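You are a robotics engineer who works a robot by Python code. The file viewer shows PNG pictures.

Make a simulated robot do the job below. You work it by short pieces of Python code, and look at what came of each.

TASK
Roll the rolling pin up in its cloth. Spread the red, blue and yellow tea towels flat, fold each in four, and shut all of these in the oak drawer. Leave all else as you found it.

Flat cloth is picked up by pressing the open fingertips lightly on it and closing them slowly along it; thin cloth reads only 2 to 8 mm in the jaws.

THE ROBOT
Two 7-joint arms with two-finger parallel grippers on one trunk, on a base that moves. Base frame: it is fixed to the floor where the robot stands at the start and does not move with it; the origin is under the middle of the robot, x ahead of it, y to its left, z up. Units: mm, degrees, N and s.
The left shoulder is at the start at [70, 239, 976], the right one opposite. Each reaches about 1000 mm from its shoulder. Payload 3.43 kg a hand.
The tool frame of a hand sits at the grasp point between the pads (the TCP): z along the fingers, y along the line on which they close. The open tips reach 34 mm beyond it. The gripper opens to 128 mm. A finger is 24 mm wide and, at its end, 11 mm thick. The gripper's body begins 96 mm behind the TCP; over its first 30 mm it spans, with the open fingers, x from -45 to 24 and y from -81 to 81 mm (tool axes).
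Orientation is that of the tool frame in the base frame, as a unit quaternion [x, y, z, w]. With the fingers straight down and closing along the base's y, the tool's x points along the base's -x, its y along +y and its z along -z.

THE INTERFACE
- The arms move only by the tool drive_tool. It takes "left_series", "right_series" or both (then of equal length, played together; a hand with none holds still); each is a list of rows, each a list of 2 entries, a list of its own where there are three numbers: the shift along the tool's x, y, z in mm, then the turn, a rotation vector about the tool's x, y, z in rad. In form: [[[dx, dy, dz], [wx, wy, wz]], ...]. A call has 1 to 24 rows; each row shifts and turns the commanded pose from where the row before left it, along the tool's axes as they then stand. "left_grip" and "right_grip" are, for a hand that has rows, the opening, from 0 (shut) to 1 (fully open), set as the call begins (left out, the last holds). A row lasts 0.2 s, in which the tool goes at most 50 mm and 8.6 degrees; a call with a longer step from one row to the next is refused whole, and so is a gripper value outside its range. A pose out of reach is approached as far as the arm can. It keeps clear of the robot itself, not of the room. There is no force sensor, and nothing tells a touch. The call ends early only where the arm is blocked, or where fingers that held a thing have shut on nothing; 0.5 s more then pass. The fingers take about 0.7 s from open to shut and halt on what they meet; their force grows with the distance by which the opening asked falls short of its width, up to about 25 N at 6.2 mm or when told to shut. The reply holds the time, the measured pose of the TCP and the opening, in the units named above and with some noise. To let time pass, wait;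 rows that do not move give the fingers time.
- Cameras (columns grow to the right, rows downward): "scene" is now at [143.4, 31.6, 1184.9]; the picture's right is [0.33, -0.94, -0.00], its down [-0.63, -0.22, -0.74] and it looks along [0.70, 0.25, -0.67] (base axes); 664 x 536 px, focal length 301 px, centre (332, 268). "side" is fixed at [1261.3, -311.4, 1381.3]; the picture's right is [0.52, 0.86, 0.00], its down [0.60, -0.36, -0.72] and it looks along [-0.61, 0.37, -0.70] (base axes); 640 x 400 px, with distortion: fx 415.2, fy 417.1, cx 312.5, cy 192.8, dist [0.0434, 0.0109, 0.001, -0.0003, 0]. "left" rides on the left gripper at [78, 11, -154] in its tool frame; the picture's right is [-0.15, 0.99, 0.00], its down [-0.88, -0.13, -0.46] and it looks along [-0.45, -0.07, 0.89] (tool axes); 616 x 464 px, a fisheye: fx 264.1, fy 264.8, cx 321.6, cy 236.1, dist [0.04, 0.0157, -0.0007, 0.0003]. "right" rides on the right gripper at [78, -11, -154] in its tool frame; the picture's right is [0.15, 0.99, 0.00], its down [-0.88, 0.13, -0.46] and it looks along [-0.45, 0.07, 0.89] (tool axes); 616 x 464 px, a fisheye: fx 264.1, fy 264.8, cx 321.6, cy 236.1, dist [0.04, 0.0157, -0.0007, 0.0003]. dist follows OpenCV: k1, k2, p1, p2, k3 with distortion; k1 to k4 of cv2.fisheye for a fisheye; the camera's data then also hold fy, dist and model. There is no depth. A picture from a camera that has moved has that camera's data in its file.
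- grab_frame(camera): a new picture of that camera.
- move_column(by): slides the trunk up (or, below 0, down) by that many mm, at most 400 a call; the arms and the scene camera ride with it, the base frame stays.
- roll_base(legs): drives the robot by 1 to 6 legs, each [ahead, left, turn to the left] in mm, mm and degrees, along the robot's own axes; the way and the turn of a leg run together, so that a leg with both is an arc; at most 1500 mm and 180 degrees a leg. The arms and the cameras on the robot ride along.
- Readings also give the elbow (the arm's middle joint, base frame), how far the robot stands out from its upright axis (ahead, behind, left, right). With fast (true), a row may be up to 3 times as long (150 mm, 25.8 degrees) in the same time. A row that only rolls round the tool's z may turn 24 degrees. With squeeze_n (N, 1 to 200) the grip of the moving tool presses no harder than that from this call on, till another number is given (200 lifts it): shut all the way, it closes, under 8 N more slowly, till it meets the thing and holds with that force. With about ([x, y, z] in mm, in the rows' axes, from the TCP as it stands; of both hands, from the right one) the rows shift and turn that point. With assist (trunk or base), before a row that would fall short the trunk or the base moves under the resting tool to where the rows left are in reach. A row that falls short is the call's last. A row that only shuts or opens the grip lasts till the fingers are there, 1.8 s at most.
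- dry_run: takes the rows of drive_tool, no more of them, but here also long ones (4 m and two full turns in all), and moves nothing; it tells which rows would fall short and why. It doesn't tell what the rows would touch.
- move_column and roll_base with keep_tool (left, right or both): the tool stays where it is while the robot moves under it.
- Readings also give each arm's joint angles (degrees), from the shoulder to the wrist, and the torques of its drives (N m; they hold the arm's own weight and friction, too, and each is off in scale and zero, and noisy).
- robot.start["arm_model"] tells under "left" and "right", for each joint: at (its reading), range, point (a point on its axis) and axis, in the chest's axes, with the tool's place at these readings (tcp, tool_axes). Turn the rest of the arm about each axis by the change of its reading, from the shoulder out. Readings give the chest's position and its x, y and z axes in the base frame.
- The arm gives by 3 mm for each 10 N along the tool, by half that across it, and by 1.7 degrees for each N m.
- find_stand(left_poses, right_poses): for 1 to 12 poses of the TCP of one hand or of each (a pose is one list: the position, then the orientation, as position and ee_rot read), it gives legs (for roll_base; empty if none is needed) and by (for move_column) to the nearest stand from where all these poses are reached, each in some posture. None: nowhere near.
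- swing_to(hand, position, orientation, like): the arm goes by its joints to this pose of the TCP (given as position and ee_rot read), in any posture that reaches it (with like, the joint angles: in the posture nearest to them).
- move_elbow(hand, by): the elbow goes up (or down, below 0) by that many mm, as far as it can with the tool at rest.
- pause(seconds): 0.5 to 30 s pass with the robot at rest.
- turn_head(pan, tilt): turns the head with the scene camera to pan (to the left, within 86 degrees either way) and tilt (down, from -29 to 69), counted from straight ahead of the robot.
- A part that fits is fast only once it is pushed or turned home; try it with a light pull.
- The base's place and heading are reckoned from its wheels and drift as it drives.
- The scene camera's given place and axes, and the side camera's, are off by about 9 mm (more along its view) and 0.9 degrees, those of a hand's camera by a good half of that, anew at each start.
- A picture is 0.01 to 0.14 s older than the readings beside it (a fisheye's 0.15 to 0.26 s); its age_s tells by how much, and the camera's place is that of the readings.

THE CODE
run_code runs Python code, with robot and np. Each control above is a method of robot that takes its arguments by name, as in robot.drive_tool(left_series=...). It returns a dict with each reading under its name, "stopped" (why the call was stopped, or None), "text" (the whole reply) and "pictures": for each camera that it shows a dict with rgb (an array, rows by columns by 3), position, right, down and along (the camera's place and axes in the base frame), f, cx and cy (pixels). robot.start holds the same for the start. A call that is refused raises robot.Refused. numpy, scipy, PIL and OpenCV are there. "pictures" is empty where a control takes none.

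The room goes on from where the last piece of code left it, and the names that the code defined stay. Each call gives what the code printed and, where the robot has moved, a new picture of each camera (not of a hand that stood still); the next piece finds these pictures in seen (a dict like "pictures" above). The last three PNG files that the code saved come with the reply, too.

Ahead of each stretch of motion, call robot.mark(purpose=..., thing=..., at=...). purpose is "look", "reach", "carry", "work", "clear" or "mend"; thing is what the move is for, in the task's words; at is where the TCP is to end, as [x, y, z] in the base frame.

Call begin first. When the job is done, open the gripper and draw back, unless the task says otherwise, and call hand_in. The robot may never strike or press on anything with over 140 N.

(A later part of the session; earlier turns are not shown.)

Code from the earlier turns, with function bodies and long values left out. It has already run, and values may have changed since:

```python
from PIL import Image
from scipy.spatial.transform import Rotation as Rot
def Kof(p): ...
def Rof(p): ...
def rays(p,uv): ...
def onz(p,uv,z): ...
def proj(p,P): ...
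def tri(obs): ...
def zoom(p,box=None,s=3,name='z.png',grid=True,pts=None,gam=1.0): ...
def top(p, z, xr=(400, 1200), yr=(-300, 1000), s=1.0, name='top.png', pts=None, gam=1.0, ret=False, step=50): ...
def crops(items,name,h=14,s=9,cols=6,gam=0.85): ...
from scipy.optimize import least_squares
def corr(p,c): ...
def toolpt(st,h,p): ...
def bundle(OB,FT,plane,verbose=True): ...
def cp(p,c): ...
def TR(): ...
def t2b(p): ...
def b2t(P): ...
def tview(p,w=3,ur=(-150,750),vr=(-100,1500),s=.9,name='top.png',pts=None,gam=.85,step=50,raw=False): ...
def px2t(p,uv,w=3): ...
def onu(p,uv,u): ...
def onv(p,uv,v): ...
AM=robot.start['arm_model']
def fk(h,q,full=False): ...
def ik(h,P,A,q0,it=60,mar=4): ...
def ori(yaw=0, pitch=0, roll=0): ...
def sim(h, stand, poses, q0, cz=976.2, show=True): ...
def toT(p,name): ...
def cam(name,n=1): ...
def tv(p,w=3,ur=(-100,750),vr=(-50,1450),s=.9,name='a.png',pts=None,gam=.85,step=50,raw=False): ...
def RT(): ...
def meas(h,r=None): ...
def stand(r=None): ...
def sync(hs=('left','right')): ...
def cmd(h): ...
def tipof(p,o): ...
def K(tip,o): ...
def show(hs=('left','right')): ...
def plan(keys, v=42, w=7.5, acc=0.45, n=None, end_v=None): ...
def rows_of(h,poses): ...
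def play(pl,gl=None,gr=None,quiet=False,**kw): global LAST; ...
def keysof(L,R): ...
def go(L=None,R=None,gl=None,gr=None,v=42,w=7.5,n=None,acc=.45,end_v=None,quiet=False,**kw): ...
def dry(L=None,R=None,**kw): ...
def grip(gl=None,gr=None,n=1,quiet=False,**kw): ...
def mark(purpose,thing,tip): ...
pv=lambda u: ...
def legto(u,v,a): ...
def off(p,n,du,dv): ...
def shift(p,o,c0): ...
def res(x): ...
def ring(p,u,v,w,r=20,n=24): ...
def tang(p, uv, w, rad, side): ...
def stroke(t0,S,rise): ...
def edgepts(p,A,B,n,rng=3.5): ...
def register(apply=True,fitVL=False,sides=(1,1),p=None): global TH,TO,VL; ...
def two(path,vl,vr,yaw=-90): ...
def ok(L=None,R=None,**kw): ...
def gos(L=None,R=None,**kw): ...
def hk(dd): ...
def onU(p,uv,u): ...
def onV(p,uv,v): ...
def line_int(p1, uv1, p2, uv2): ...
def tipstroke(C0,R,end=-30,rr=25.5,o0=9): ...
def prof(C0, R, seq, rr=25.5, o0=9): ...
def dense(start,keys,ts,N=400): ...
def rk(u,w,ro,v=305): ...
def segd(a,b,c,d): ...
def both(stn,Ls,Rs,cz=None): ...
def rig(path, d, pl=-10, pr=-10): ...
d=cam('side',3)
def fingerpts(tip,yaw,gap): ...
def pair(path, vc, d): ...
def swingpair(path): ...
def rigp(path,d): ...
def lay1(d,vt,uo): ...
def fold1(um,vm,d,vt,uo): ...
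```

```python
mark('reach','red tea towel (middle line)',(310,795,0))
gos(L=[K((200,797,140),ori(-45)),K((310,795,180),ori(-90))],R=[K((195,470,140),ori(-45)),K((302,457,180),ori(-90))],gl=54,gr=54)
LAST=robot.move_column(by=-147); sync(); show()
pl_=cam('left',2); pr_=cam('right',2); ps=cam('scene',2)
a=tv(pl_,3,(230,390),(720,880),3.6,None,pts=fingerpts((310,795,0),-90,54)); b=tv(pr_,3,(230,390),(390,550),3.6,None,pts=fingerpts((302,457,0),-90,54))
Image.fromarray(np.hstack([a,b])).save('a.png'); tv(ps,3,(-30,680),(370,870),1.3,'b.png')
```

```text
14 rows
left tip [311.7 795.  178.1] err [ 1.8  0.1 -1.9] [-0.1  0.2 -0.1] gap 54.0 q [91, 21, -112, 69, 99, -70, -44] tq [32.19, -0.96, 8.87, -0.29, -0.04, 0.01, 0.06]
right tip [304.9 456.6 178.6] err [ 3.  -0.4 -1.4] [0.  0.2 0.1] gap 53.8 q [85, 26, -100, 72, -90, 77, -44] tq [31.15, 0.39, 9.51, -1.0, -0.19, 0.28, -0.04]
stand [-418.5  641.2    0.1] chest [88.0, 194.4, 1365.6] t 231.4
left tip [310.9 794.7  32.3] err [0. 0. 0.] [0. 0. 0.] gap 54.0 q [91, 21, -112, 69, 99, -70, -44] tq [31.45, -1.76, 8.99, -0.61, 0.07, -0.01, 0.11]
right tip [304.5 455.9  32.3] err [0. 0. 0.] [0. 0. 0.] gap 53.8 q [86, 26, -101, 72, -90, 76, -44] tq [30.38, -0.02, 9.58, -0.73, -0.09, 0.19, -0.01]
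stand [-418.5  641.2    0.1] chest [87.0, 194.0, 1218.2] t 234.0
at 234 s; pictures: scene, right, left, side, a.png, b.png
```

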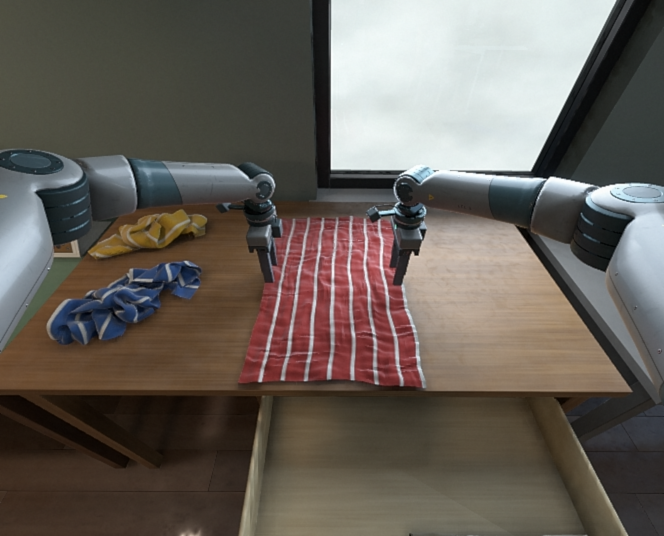

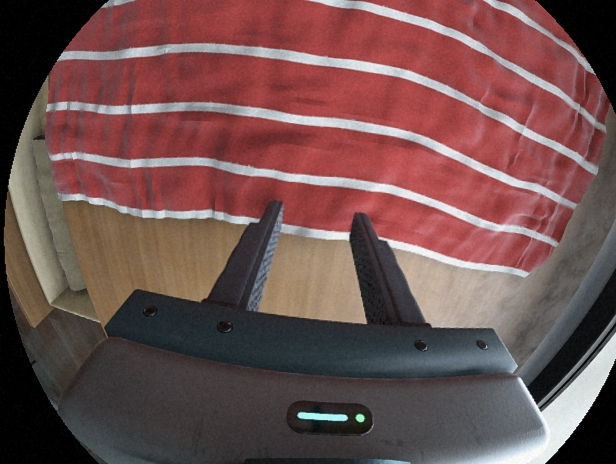

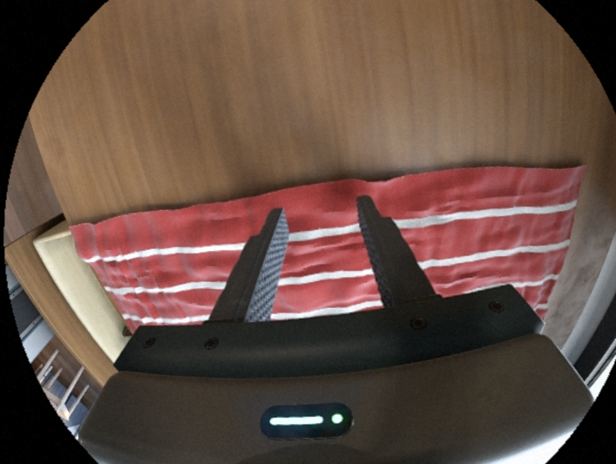

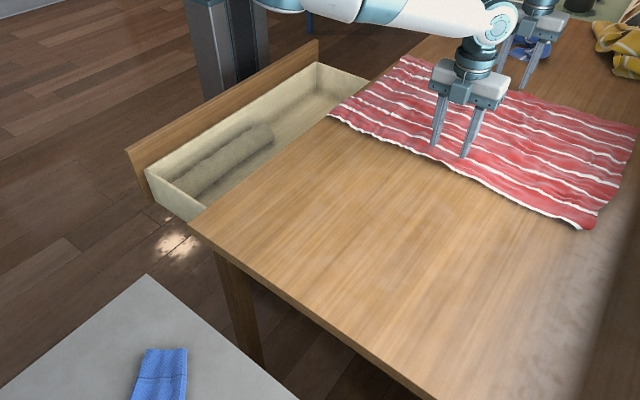

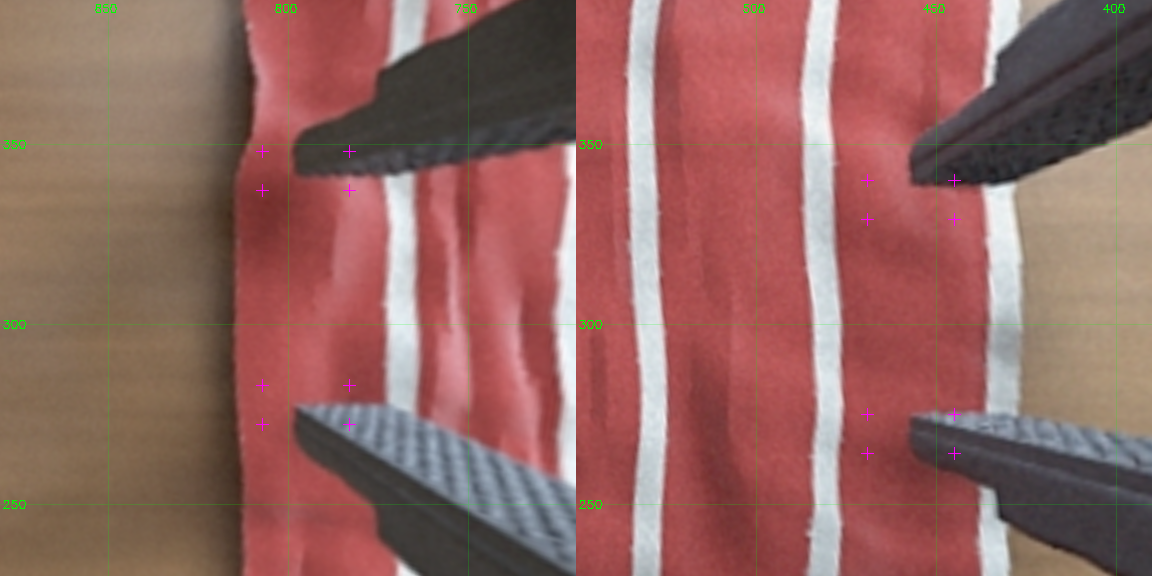

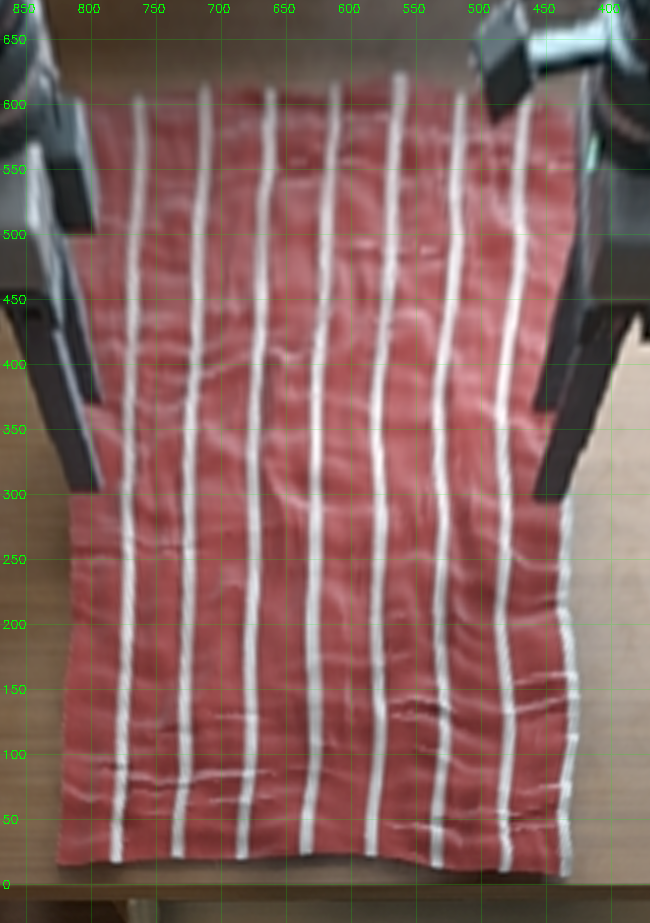

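```python
go(L=[K((310,794,0.3),ori(-90))],R=[K((302.5,450,0.3),ori(-90))],v=20,quiet=True)
grip(gl=0,gr=0,squeeze_n=24)
assert 1<LAST['left_finger_gap']<7 and 1<LAST['right_finger_gap']<7
mark('work','red tea towel (first fold)',(343,636,16))
d=175
F1=rigp([(306,622,60,-91,0,0,0),(304,618,190,-92,0,0,0),(291,576,315,-115,10,-5,0),(215,430,318,-158,25,-15,2),(-8+d+3,360,312,-180,30,-17,3)],d)
print(ok(**F1))
```

```text
1 rows
left tip [310.2 794.2   3.4] err [ 0.1 -0.1  3.1] [ 0.4 -0.2  0.1] gap 7.3 q [88, 20, -113, 68, 97, -68, -43] tq [26.48, -1.53, 6.24, -0.29, -0.08, 0.2, 0.14]
right tip [303.3 450.9   3.2] err [0.6 0.9 2.9] [ 0.  -0.3 -0.4] gap 4.5 q [83, 26, -102, 71, -91, 74, -44] tq [25.21, 1.17, 6.6, -0.14, 0.07, 0.43, 0.01]
stand [-418.5  641.2    0.1] chest [85.5, 193.4, 1218.3] t 240.1
Traceback (most recent call last):
  File "code103", line 3, in <module>
    assert 1<LAST['left_finger_gap']<7 and 1<LAST['right_finger_gap']<7
           ^^^^^^^^^^^^^^^^^^^^^^^^^^^^^^^^^^^^^^^^^^^^^^^^^^^^^^^^^^^^
AssertionError
at 240 s; pictures: scene, right, left, side
```

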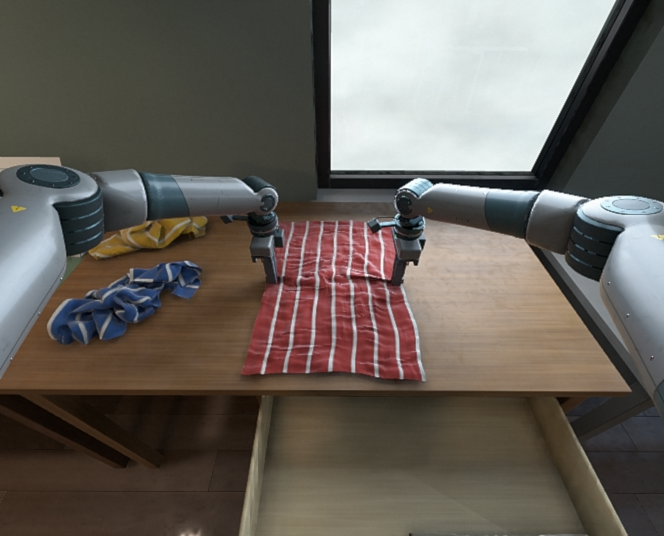

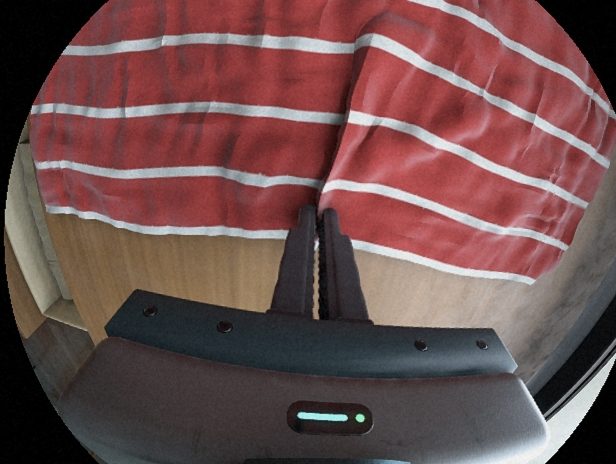

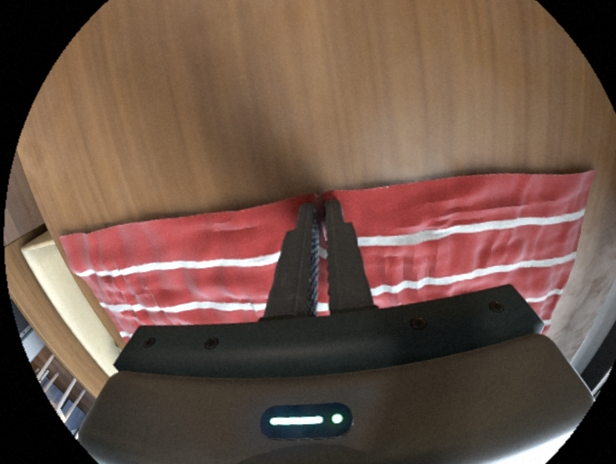

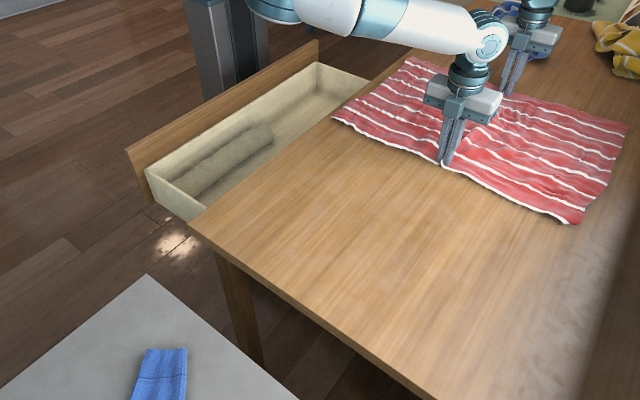

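```python
mark('work','red tea towel (first fold)',(343,636,16))
d=174
F1=rigp([(306,622,60,-91,0,0,0),(304,618,190,-91,0,0,0),(300,600,312,-97,3,0,0)],d)
gos(**F1)
ps=cam('scene',3); pd=cam('side',3)
zoom(ps,(220,80,460,320),4,'a.png',gam=.7); zoom(pd,(380,0,620,180),5,'b.png')
```

```text
9 rows
left tip [320.9 772.4 311.3] err [-0.2 -0.5 -0.7] [0.4 0.2 0. ] gap 2.5 q [111, 19, -104, 67, 109, -90, -52] tq [31.9, -1.26, 9.11, -1.76, -0.03, 0.1, 0.07]
right tip [277.8 427.6 311.4] err [-1.   0.3 -0.6] [-0.1  0.  -0.2] gap 3.1 q [107, 32, -94, 81, -79, 96, -34] tq [29.82, -0.33, 10.22, -1.96, -0.28, 0.27, -0.07]
stand [-418.5  641.2    0.1] chest [87.2, 193.7, 1220.1] t 243.4
at 244 s; pictures: scene, right, left, side, a.png, b.png
```

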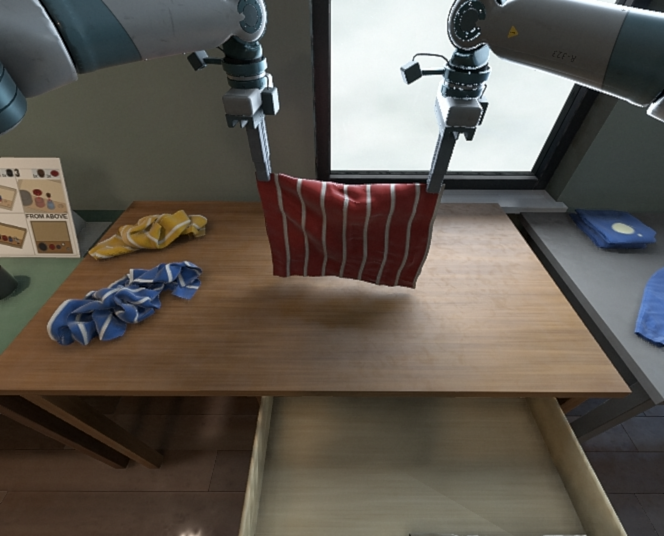

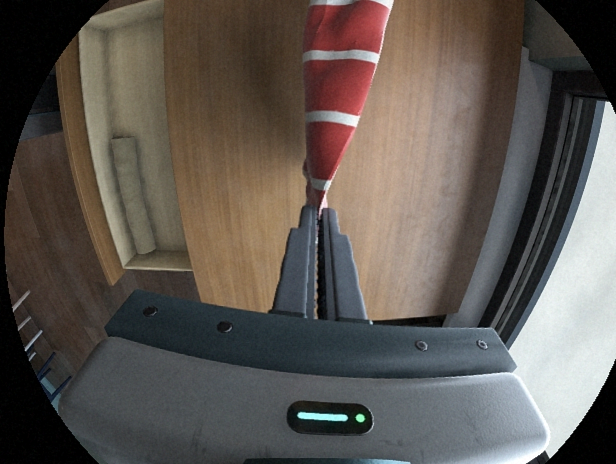

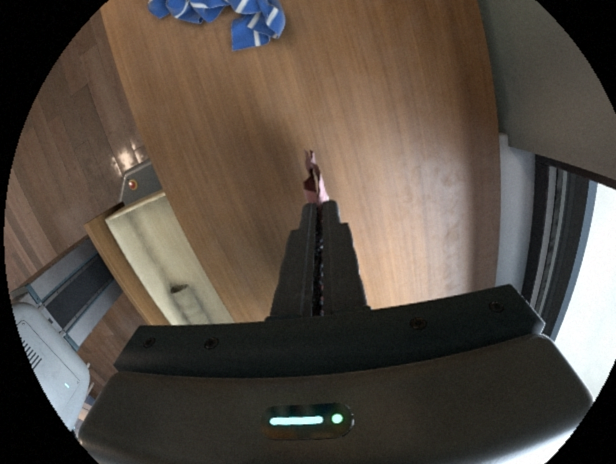

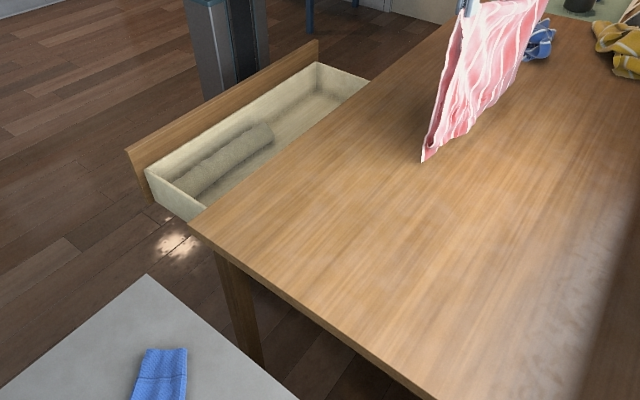

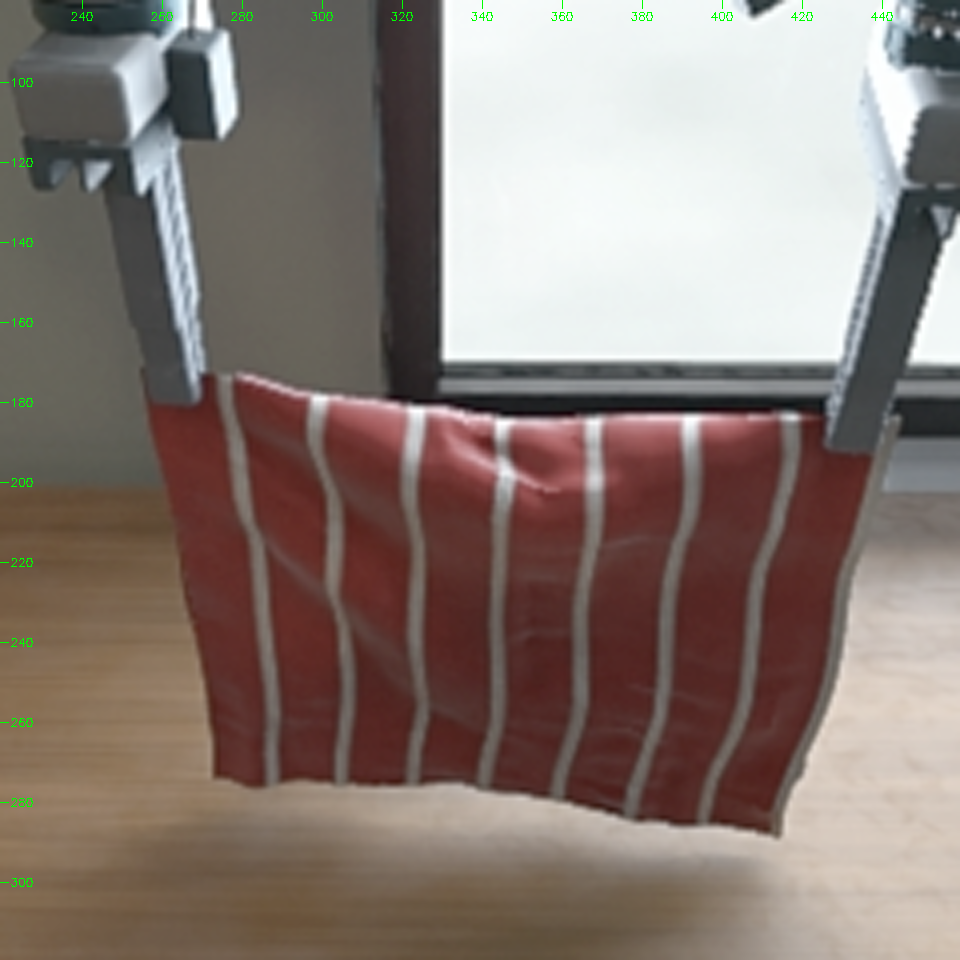

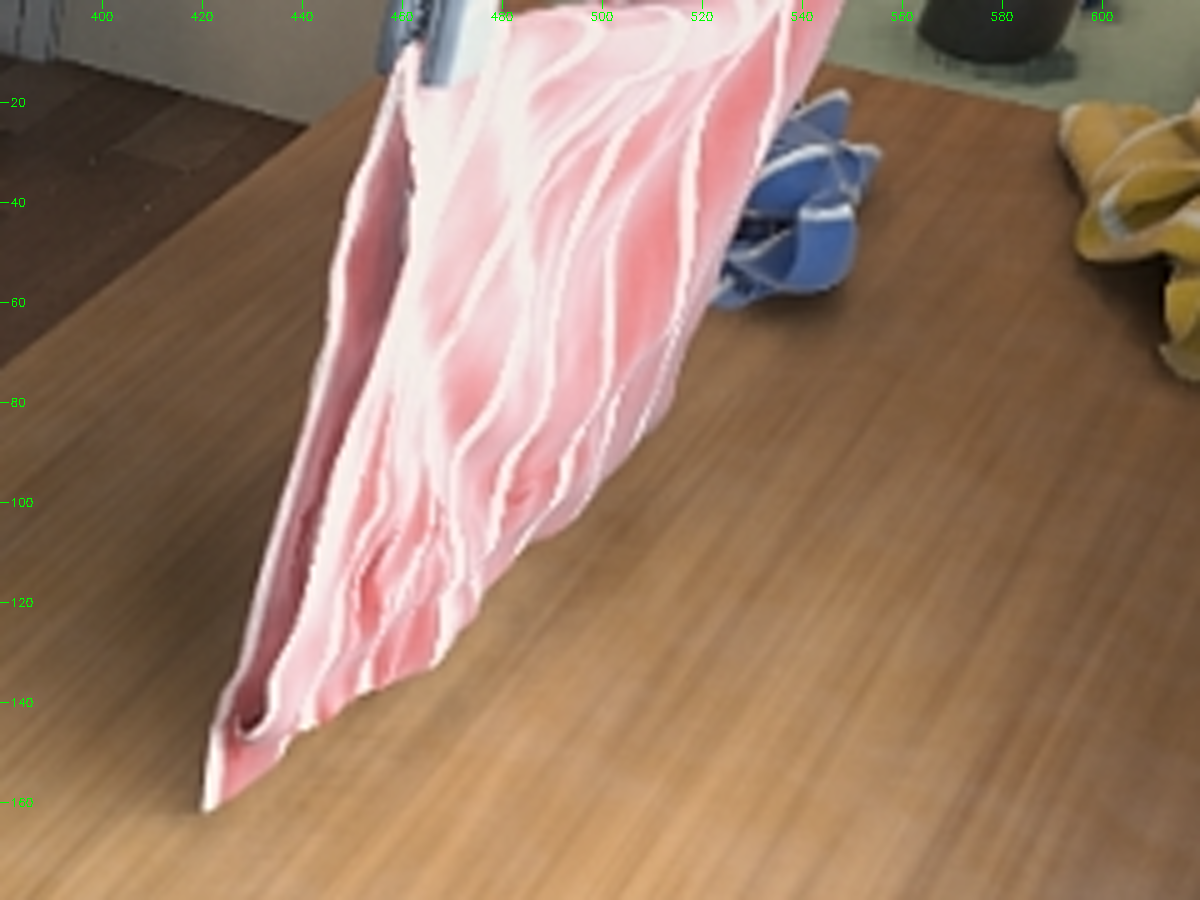

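```python
d=175
F2=rigp([(275,540,315,-122,12,-7,0),(215,430,316,-158,25,-14,2),(-8+d+2,362,298,-180,28,-15,3)],d)
F3=rigp([(-8+d,385,268,-180,28,-14,2),(-8+d,510,146,-180,30,-9,0),(-8+d,646,16,-180,32,-1,-1)],d)
print(ok(L=F2['L']+F3['L'],R=F2['R']+F3['R']))
gos(**F2,v=36,w=6,acc=.3)
ps=cam('scene',3); pd=cam('side',3)
zoom(pd,(250,0,550,220),4,'b.png')
```

```text
True
18 rows
left tip [344.2 360.2 296.1] err [ 0.1 -1.8 -2. ] [-0.1 -0.   0.2] gap 2.5 q [100, -14, -89, 41, 99, -64, -120] tq [30.56, 0.89, 7.83, 0.2, 0.02, 0.69, 0.02]
right tip [ -7.4 362.6 297.2] err [-1.3  0.5 -0.7] [ 0.1 -0.  -0.1] gap 3.1 q [128, 36, -113, 132, -66, 100, 87] tq [19.98, -3.43, 7.86, -3.75, -0.14, 0.97, -0.01]
stand [-418.5  641.2    0.1] chest [87.0, 192.0, 1220.0] t 248.3
at 248 s; pictures: scene, right, left, side, b.png
```

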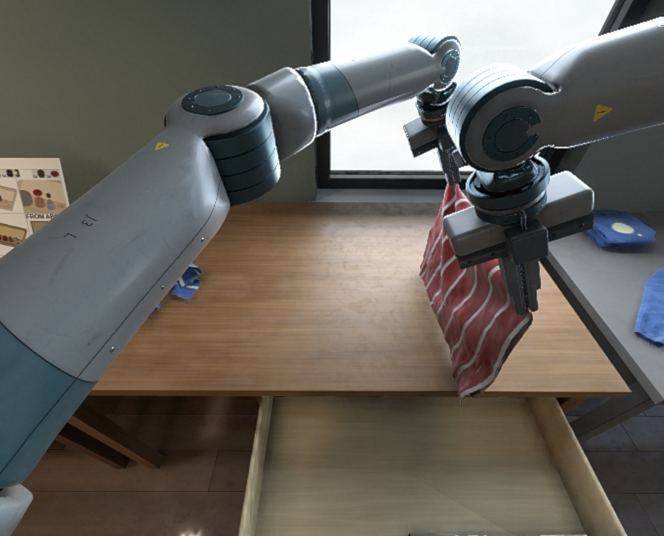

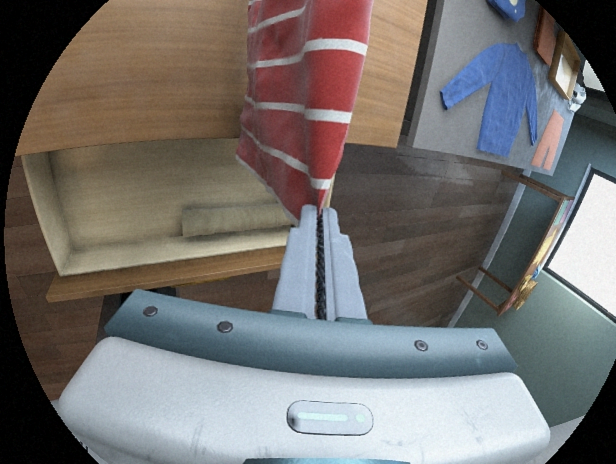

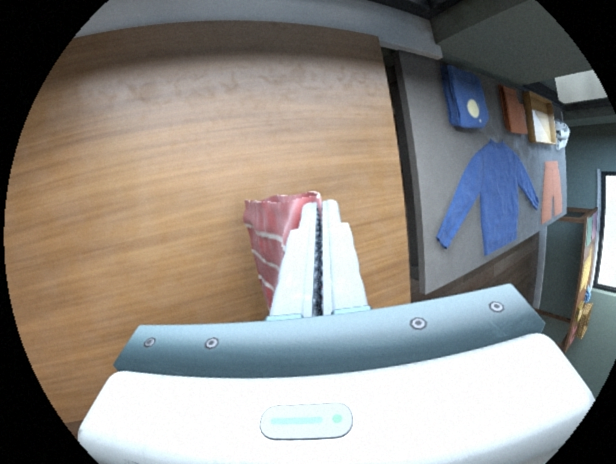

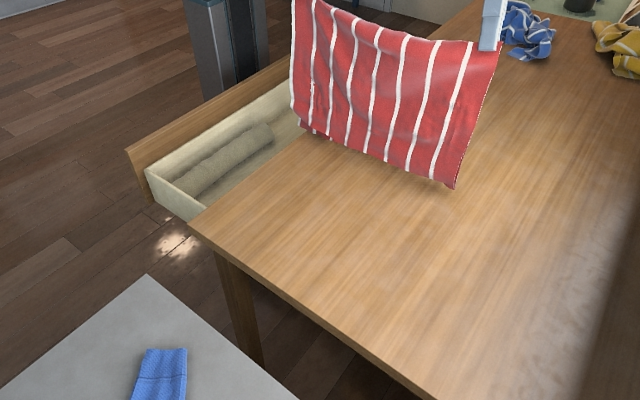

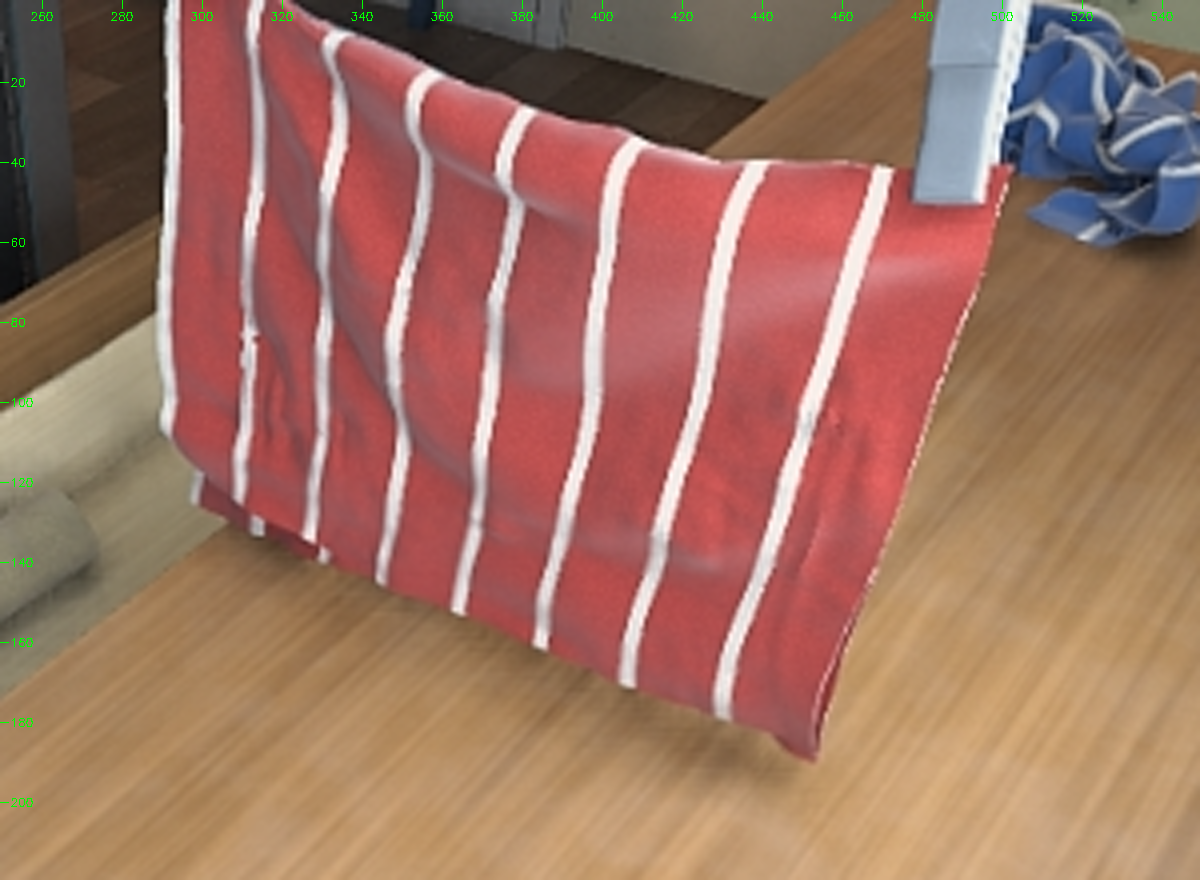

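```python
pr_=cam('right',2)
zoom(ps,(430,330,530,410),9,'a.png',gam=.7); zoom(pr_,(210,110,330,230),7,'b.png',gam=.8)
print(tri([(ps,(461,397)),(pd,(298,125.5))]), tri([(pr_,(235.5,157)),(pd,(298,125.5))]))
print(onV(pd,(453.5,190),350),onV(pd,(291,107),345),onV(pd,(292,5),340))
```

```text
(array([-18.3, 360.3,   6.3]), array([4.6, 4.6])) (array([-32.2, 367.1,  -3.2]), array([1.8, 1.8]))
[[363.7 350.   29.5]] [[-30.5 345.   59.8]] [[-12.8 340.  286.3]]
at 250 s; pictures: a.png, b.png
```

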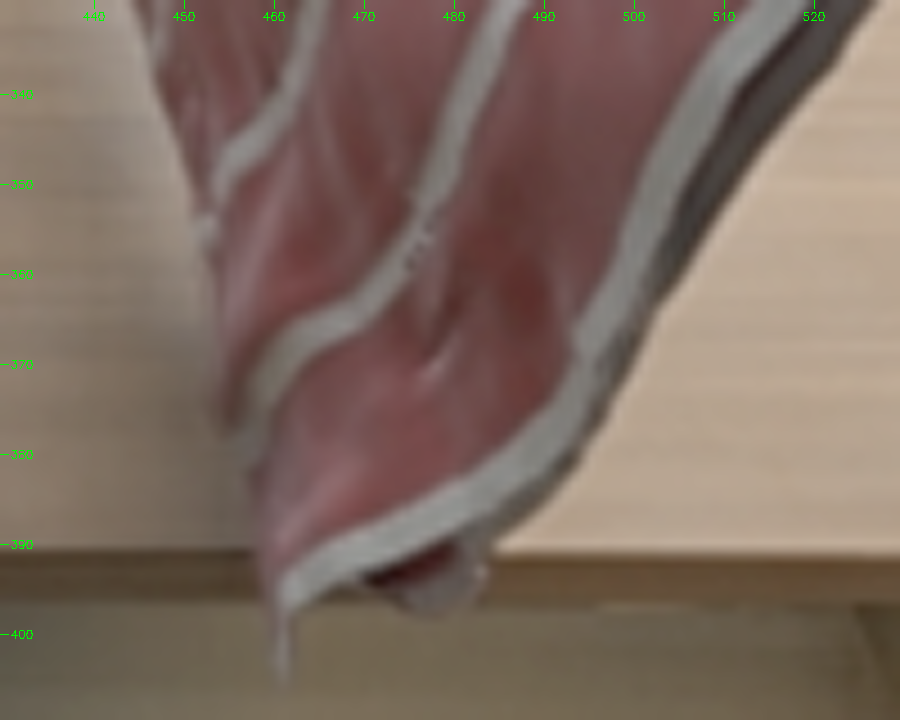

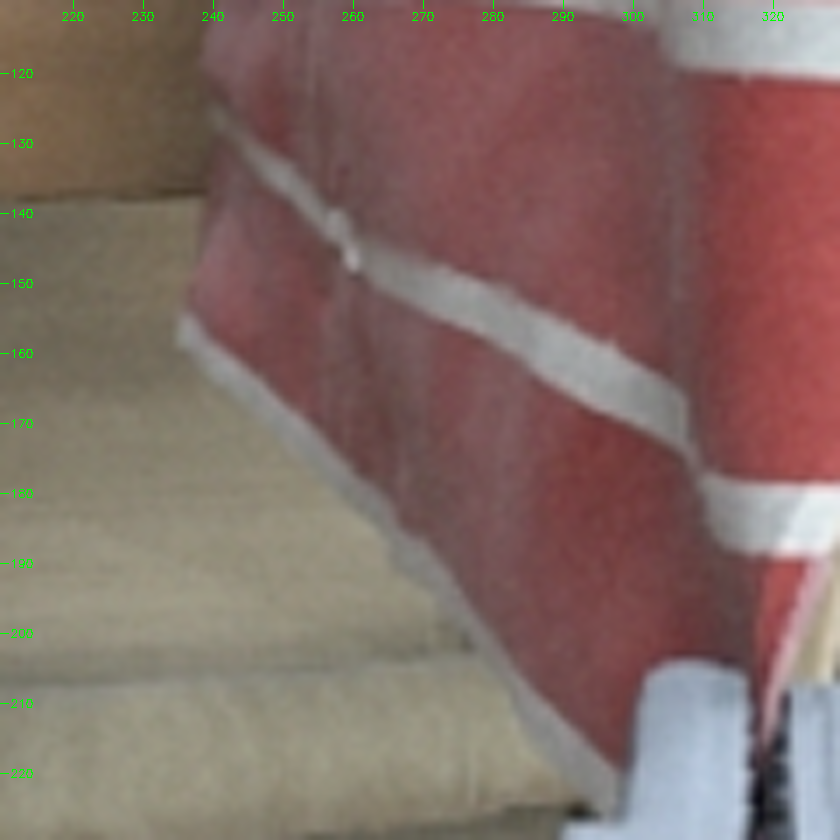

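```python
F3=rigp([(-8+d,398,292,-180,28,-14,2),(-8+d,440,256,-180,28,-13,2),(-8+d,550,143,-180,27,-8,0),(-8+d,676,15,-180,27,-1,-1)],d)
both(stand(),F3['L'],F3['R'])
gos(**F3,v=36,acc=.4)
ps=cam('scene',3); pd=cam('side',3)
tv(pd,5,(-80,420),(330,740),2,'a.png')
```

```text
L [  98.   -9.  -87.   47.   98.  -66. -121.] 0 R [ 126.   31. -113.  131.  -66.   97.   90.] 0 dist 213
L [  94.   -2.  -87.   56.   95.  -65. -119.] 0 R [ 122.   24. -114.  130.  -67.   93.   95.] 0 dist 221
L [  84.   10.  -87.   63.   94.  -64. -127.] 0 R [ 109.    6. -117.  122.  -76.   85.  107.] 0 dist 231
L [  73.   17.  -84.   55.   99.  -66. -148.] 0 R [  93.  -12. -120.  100.  -83.   85.  109.] 0 dist 192
14 rows
left tip [342.  676.3  13.7] err [-0.1  0.2 -1.3] [ 0.2 -0.   0.1] gap 2.5 q [77, 18, -92, 57, 105, -62, -148] tq [31.3, -1.22, 8.55, 2.4, 0.22, 0.26, 0.11]
right tip [ -8.2 678.4  14.8] err [-0.   2.3 -0.2] [ 0.1  0.2 -0.3] gap 3.1 q [93, -12, -119, 101, -84, 86, 110] tq [24.94, 1.45, 9.14, -0.2, -0.1, 0.71, -0.01]
stand [-418.5  641.2    0.1] chest [86.1, 195.2, 1220.4] t 253.7
at 254 s; pictures: scene, right, left, side, a.png
```

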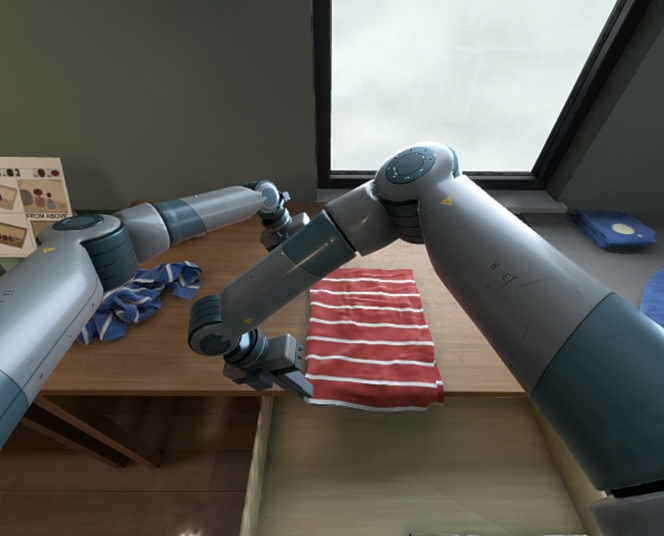

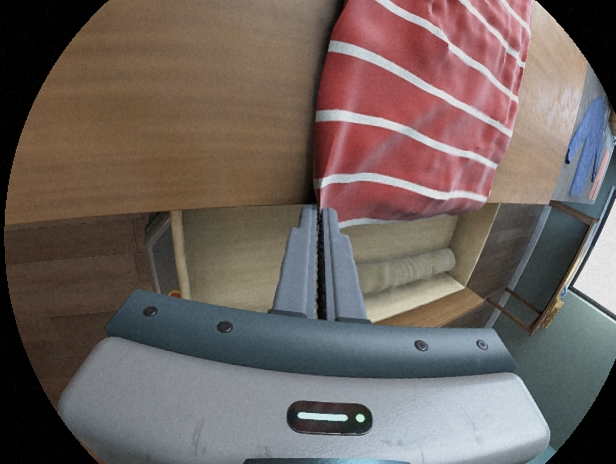

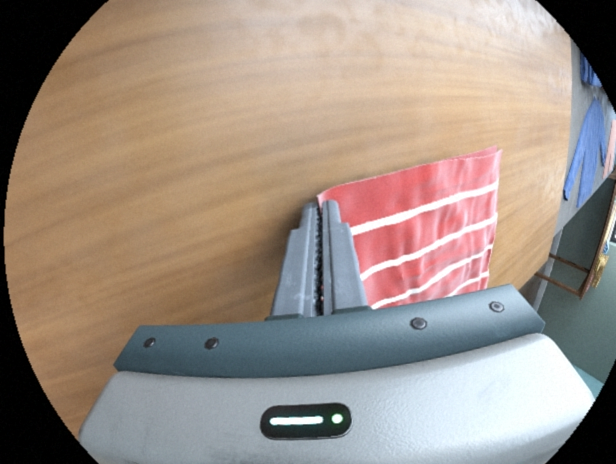

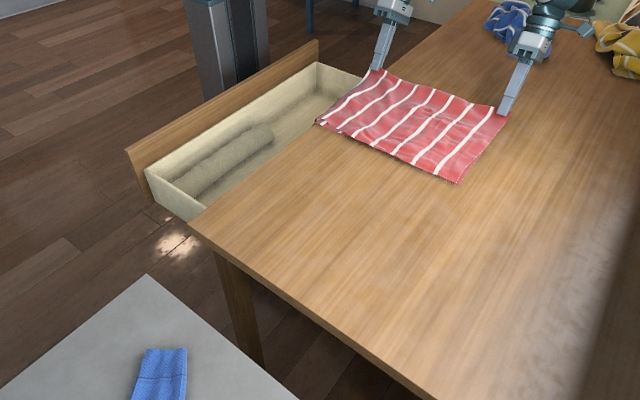

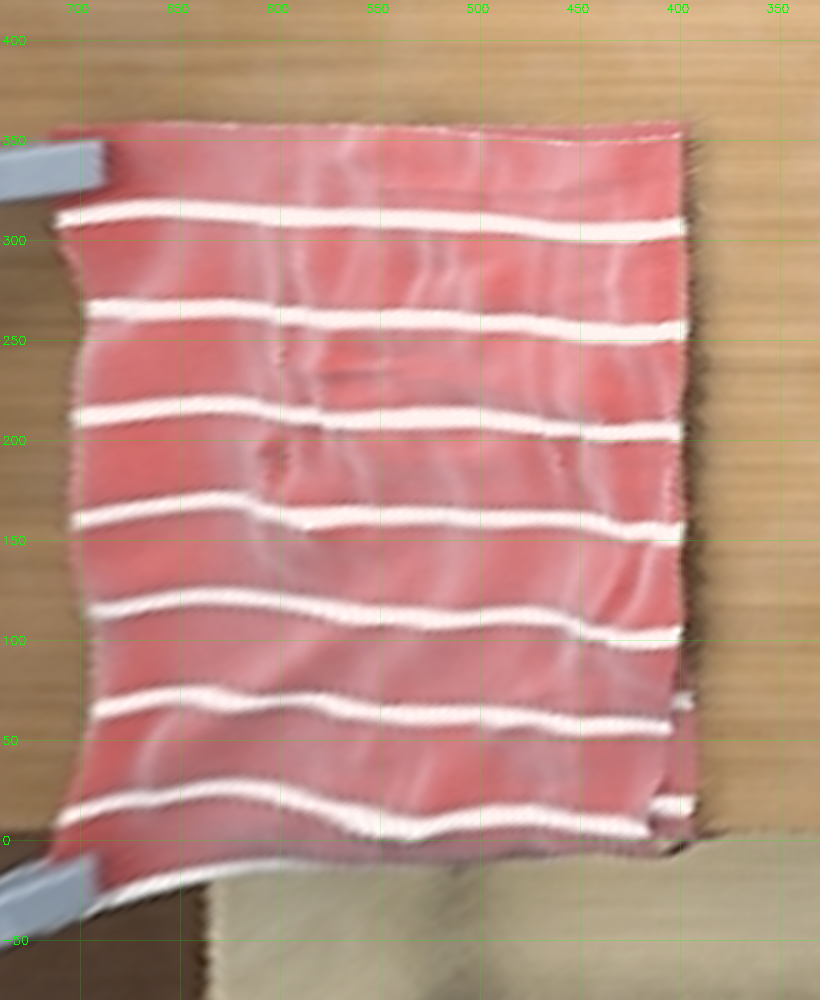

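```python
pr_=cam('right',3)
zoom(ps,(290,360,460,425),7,'a.png',gam=.7); zoom(pr_,(330,170,510,245),7,'b.png',gam=.9); zoom(pd,(305,70,385,145),11,'c.png')
```

```text
at 254 s; pictures: a.png, b.png, c.png
```

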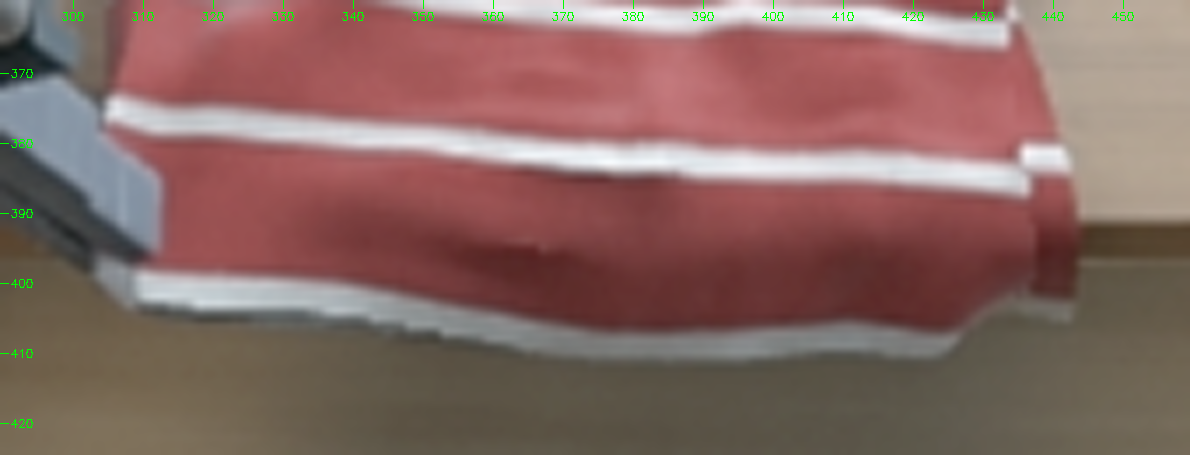

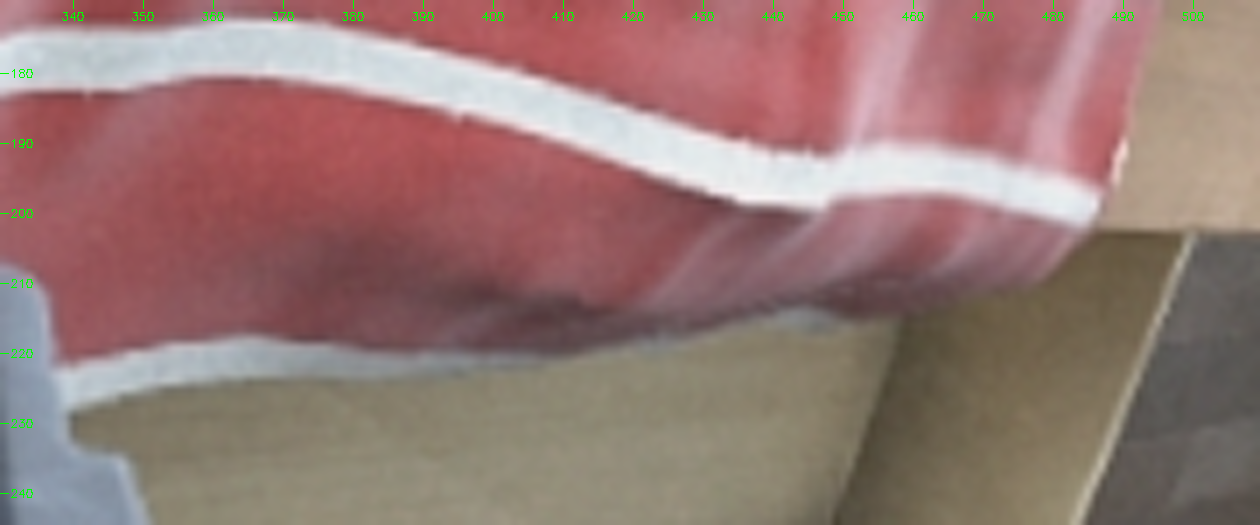

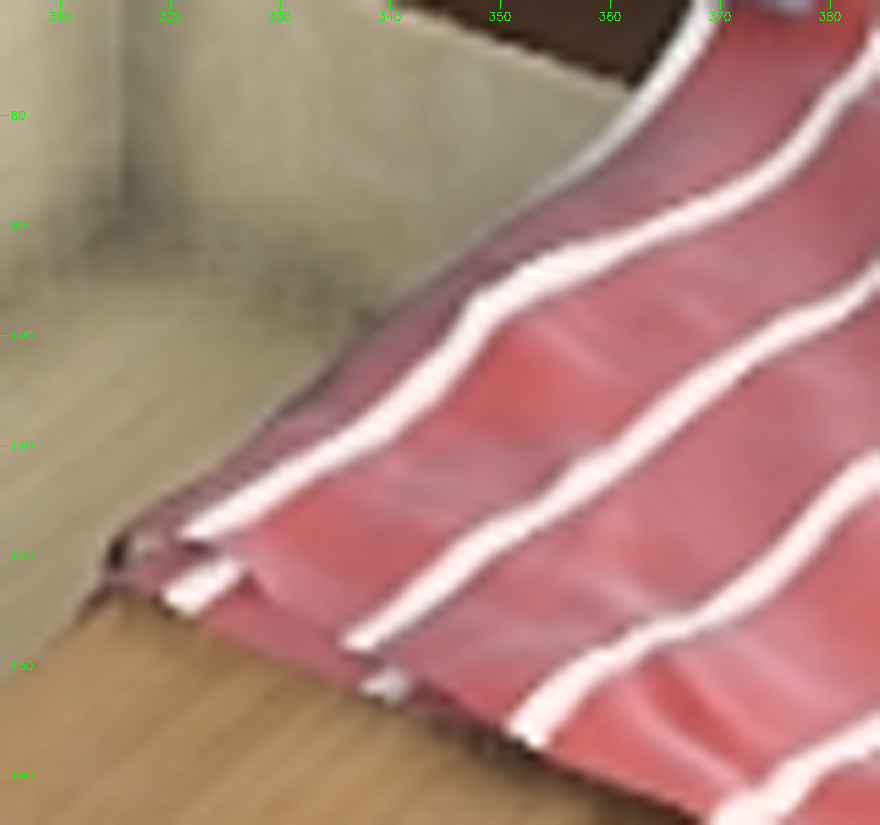

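```python
for uv in[(443,405),(424,411),(380,411),(340,405)]:
    print(uv,[onz(ps,uv,w)[0].round(0).tolist() for w in(0,-15,-25,-35)])
for uv in[(445,216),(410,221),(380,223),(460,214.5)]:
    print('R',uv,[onz(pr_,uv,w)[0].round(0).tolist() for w in(0,-15,-25,-35)])
def ik2(h,P,A,q0,mar=6,wq=.02):
    rg=np.array(AM[h]['range']); lo=rg[:,0]+mar; hi=rg[:,1]-mar; q0=np.clip(np.array(q0,float),lo+.01,hi-.01)
    def rs(q):
        T,B=fk(h,q); return np.r_[P-T,300*Rot.from_matrix(A@B.T).as_rotvec(),wq*(q-q0)]
    so=least_squares(rs,q0,bounds=(lo,hi),max_nfev=60); r=rs(so.x)
    return so.x,np.linalg.norm(r[:3]),np.degrees(np.linalg.norm(r[3:6])/300)
def ik(h,P,A,q0,it=60,mar=6): return ik2(h,P,A,q0,mar)
qL0=[90,30,-105,100,85,-75,-10]; qR0=[90,30,-105,100,-95,75,-10]
for stn,cz in[((-720,680,0),1220),((-720,760,0),1220),((-780,680,0),1220),((-720,680,0),1070),((-720,680,15),1220)]:
    print(stn,cz)
    Z=two([(-60,80,30),(-30,0,50),(-10,-10,65)],665,425)
    sim('right',stn,Z['R'],qR0,cz); sim('left',stn,Z['L'][-1:],qL0,cz)
```

```text
(443, 405) [[-28.0, 404.0, 0.0], [-22.0, 398.0, -15.0], [-18.0, 394.0, -25.0], [-14.0, 391.0, -35.0]]
(424, 411) [[-40.0, 445.0, 0.0], [-34.0, 440.0, -15.0], [-31.0, 437.0, -25.0], [-27.0, 434.0, -35.0]]
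(380, 411) [[-40.0, 532.0, 0.0], [-35.0, 530.0, -15.0], [-31.0, 528.0, -25.0], [-27.0, 527.0, -35.0]]
(340, 405) [[-29.0, 612.0, 0.0], [-23.0, 612.0, -15.0], [-19.0, 611.0, -25.0], [-15.0, 611.0, -35.0]]
R (445, 216) [[-19.0, 486.0, 0.0], [-26.0, 462.0, -15.0], [-31.0, 446.0, -25.0], [-36.0, 430.0, -35.0]]
R (410, 221) [[-22.0, 552.0, -0.0], [-30.0, 533.0, -15.0], [-35.0, 521.0, -25.0], [-40.0, 509.0, -35.0]]
R (380, 223) [[-22.0, 596.0, 0.0], [-30.0, 582.0, -15.0], [-35.0, 572.0, -25.0], [-40.0, 562.0, -35.0]]
R (460, 214.5) [[-18.0, 450.0, 0.0], [-25.0, 423.0, -15.0], [-30.0, 405.0, -25.0], [-35.0, 387.0, -35.0]]
(-720, 680, 0) 1220
right [-77. 425. 109.] [  89.   49. -107.  116. -129.   66.  -11.] 0.0 0.0 elbow [-346.  138.  409.]
right [-56. 425.  22.] [  62.   50.  -88.  111. -158.   63.  -12.] 13.5 6.2 elbow [-383.  136.  280.]
right [-41. 425.   4.] [   9.  -17.   25.  106. -158.   50. -132.] 12.0 5.2 elbow [-556.  553.   18.]
left [-41. 665.   4.] [  72.    8. -120.   95.    2.  -84.   29.] 0.0 0.0 elbow [-247.  955.  278.]
(-720, 760, 0) 1220
right [-77. 425. 109.] [  90.   58. -108.  114. -127.   60.  -21.] 0.0 0.0 elbow [-398.  173.  412.]
right [-56. 425.  22.] [  20.   44.  -29.  110. -158.   62.  -52.] 6.8 3.1 elbow [-514.  235.  131.]
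right [-41. 425.   4.] [  15.  -17.   36.  106. -158.   58. -138.] 2.3 1.1 elbow [-515.  627.   29.]
left [-41. 665.   4.] [  73.   -3. -122.   86.    9.  -84.   31.] 0.0 0.0 elbow [-246.  951.  284.]
(-780, 680, 0) 1220
right [-77. 425. 109.] [  90.   45. -108.  104. -124.   61.  -18.] 0.0 0.0 elbow [-383.  162.  414.]
right [-56. 425.  22.] [  69.   45.  -97.  101. -158.   56.   -8.] 7.8 3.8 elbow [-406.  161.  302.]
right [-41. 425.   4.] [  17.  -17.   28.   96. -158.   47. -136.] 12.9 5.9 elbow [-561.  551.   35.]
left [-41. 665.   4.] [  73.    8. -118.   85.    4.  -75.   27.] 0.0 0.0 elbow [-304.  947.  283.]
(-720, 680, 0) 1070
right [-77. 425. 109.] [ 103.   50. -101.  118. -111.   74.  -19.] 0.0 0.0 elbow [-360.  130.  336.]
right [-56. 425.  22.] [  86.   52. -103.  124. -152.   69.   -2.] 0.0 0.0 elbow [-364.  121.  248.]
right [-41. 425.   4.] [  33.   44.  -34.  121. -158.   70.  -45.] 23.0 9.7 elbow [-453.  156.   18.]
left [-41. 665.   4.] [  85.   12. -112.  110.   14.  -91.   23.] 0.0 0.0 elbow [-227.  979.  226.]
(-720, 680, 15) 1220
right [-77. 425. 109.] [  88.   71. -108.  126. -133.   68.   -8.] 0.0 0.0 elbow [-327.  128.  408.]
right [-56. 425.  22.] [   1.   46.   -8.  121. -158.   69.  -48.] 17.1 7.3 elbow [-473.  183.  122.]
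right [-41. 425.   4.] [   8.  -17.   43.  116. -158.   56. -132.] 5.7 2.3 elbow [-535.  589.   14.]
left [-41. 665.   4.] [  71.   -7. -120.   83.    3.  -74.   24.] 0.0 0.0 elbow [-313.  953.  271.]
at 254 s; pictures: none, as the robot has not moved
```

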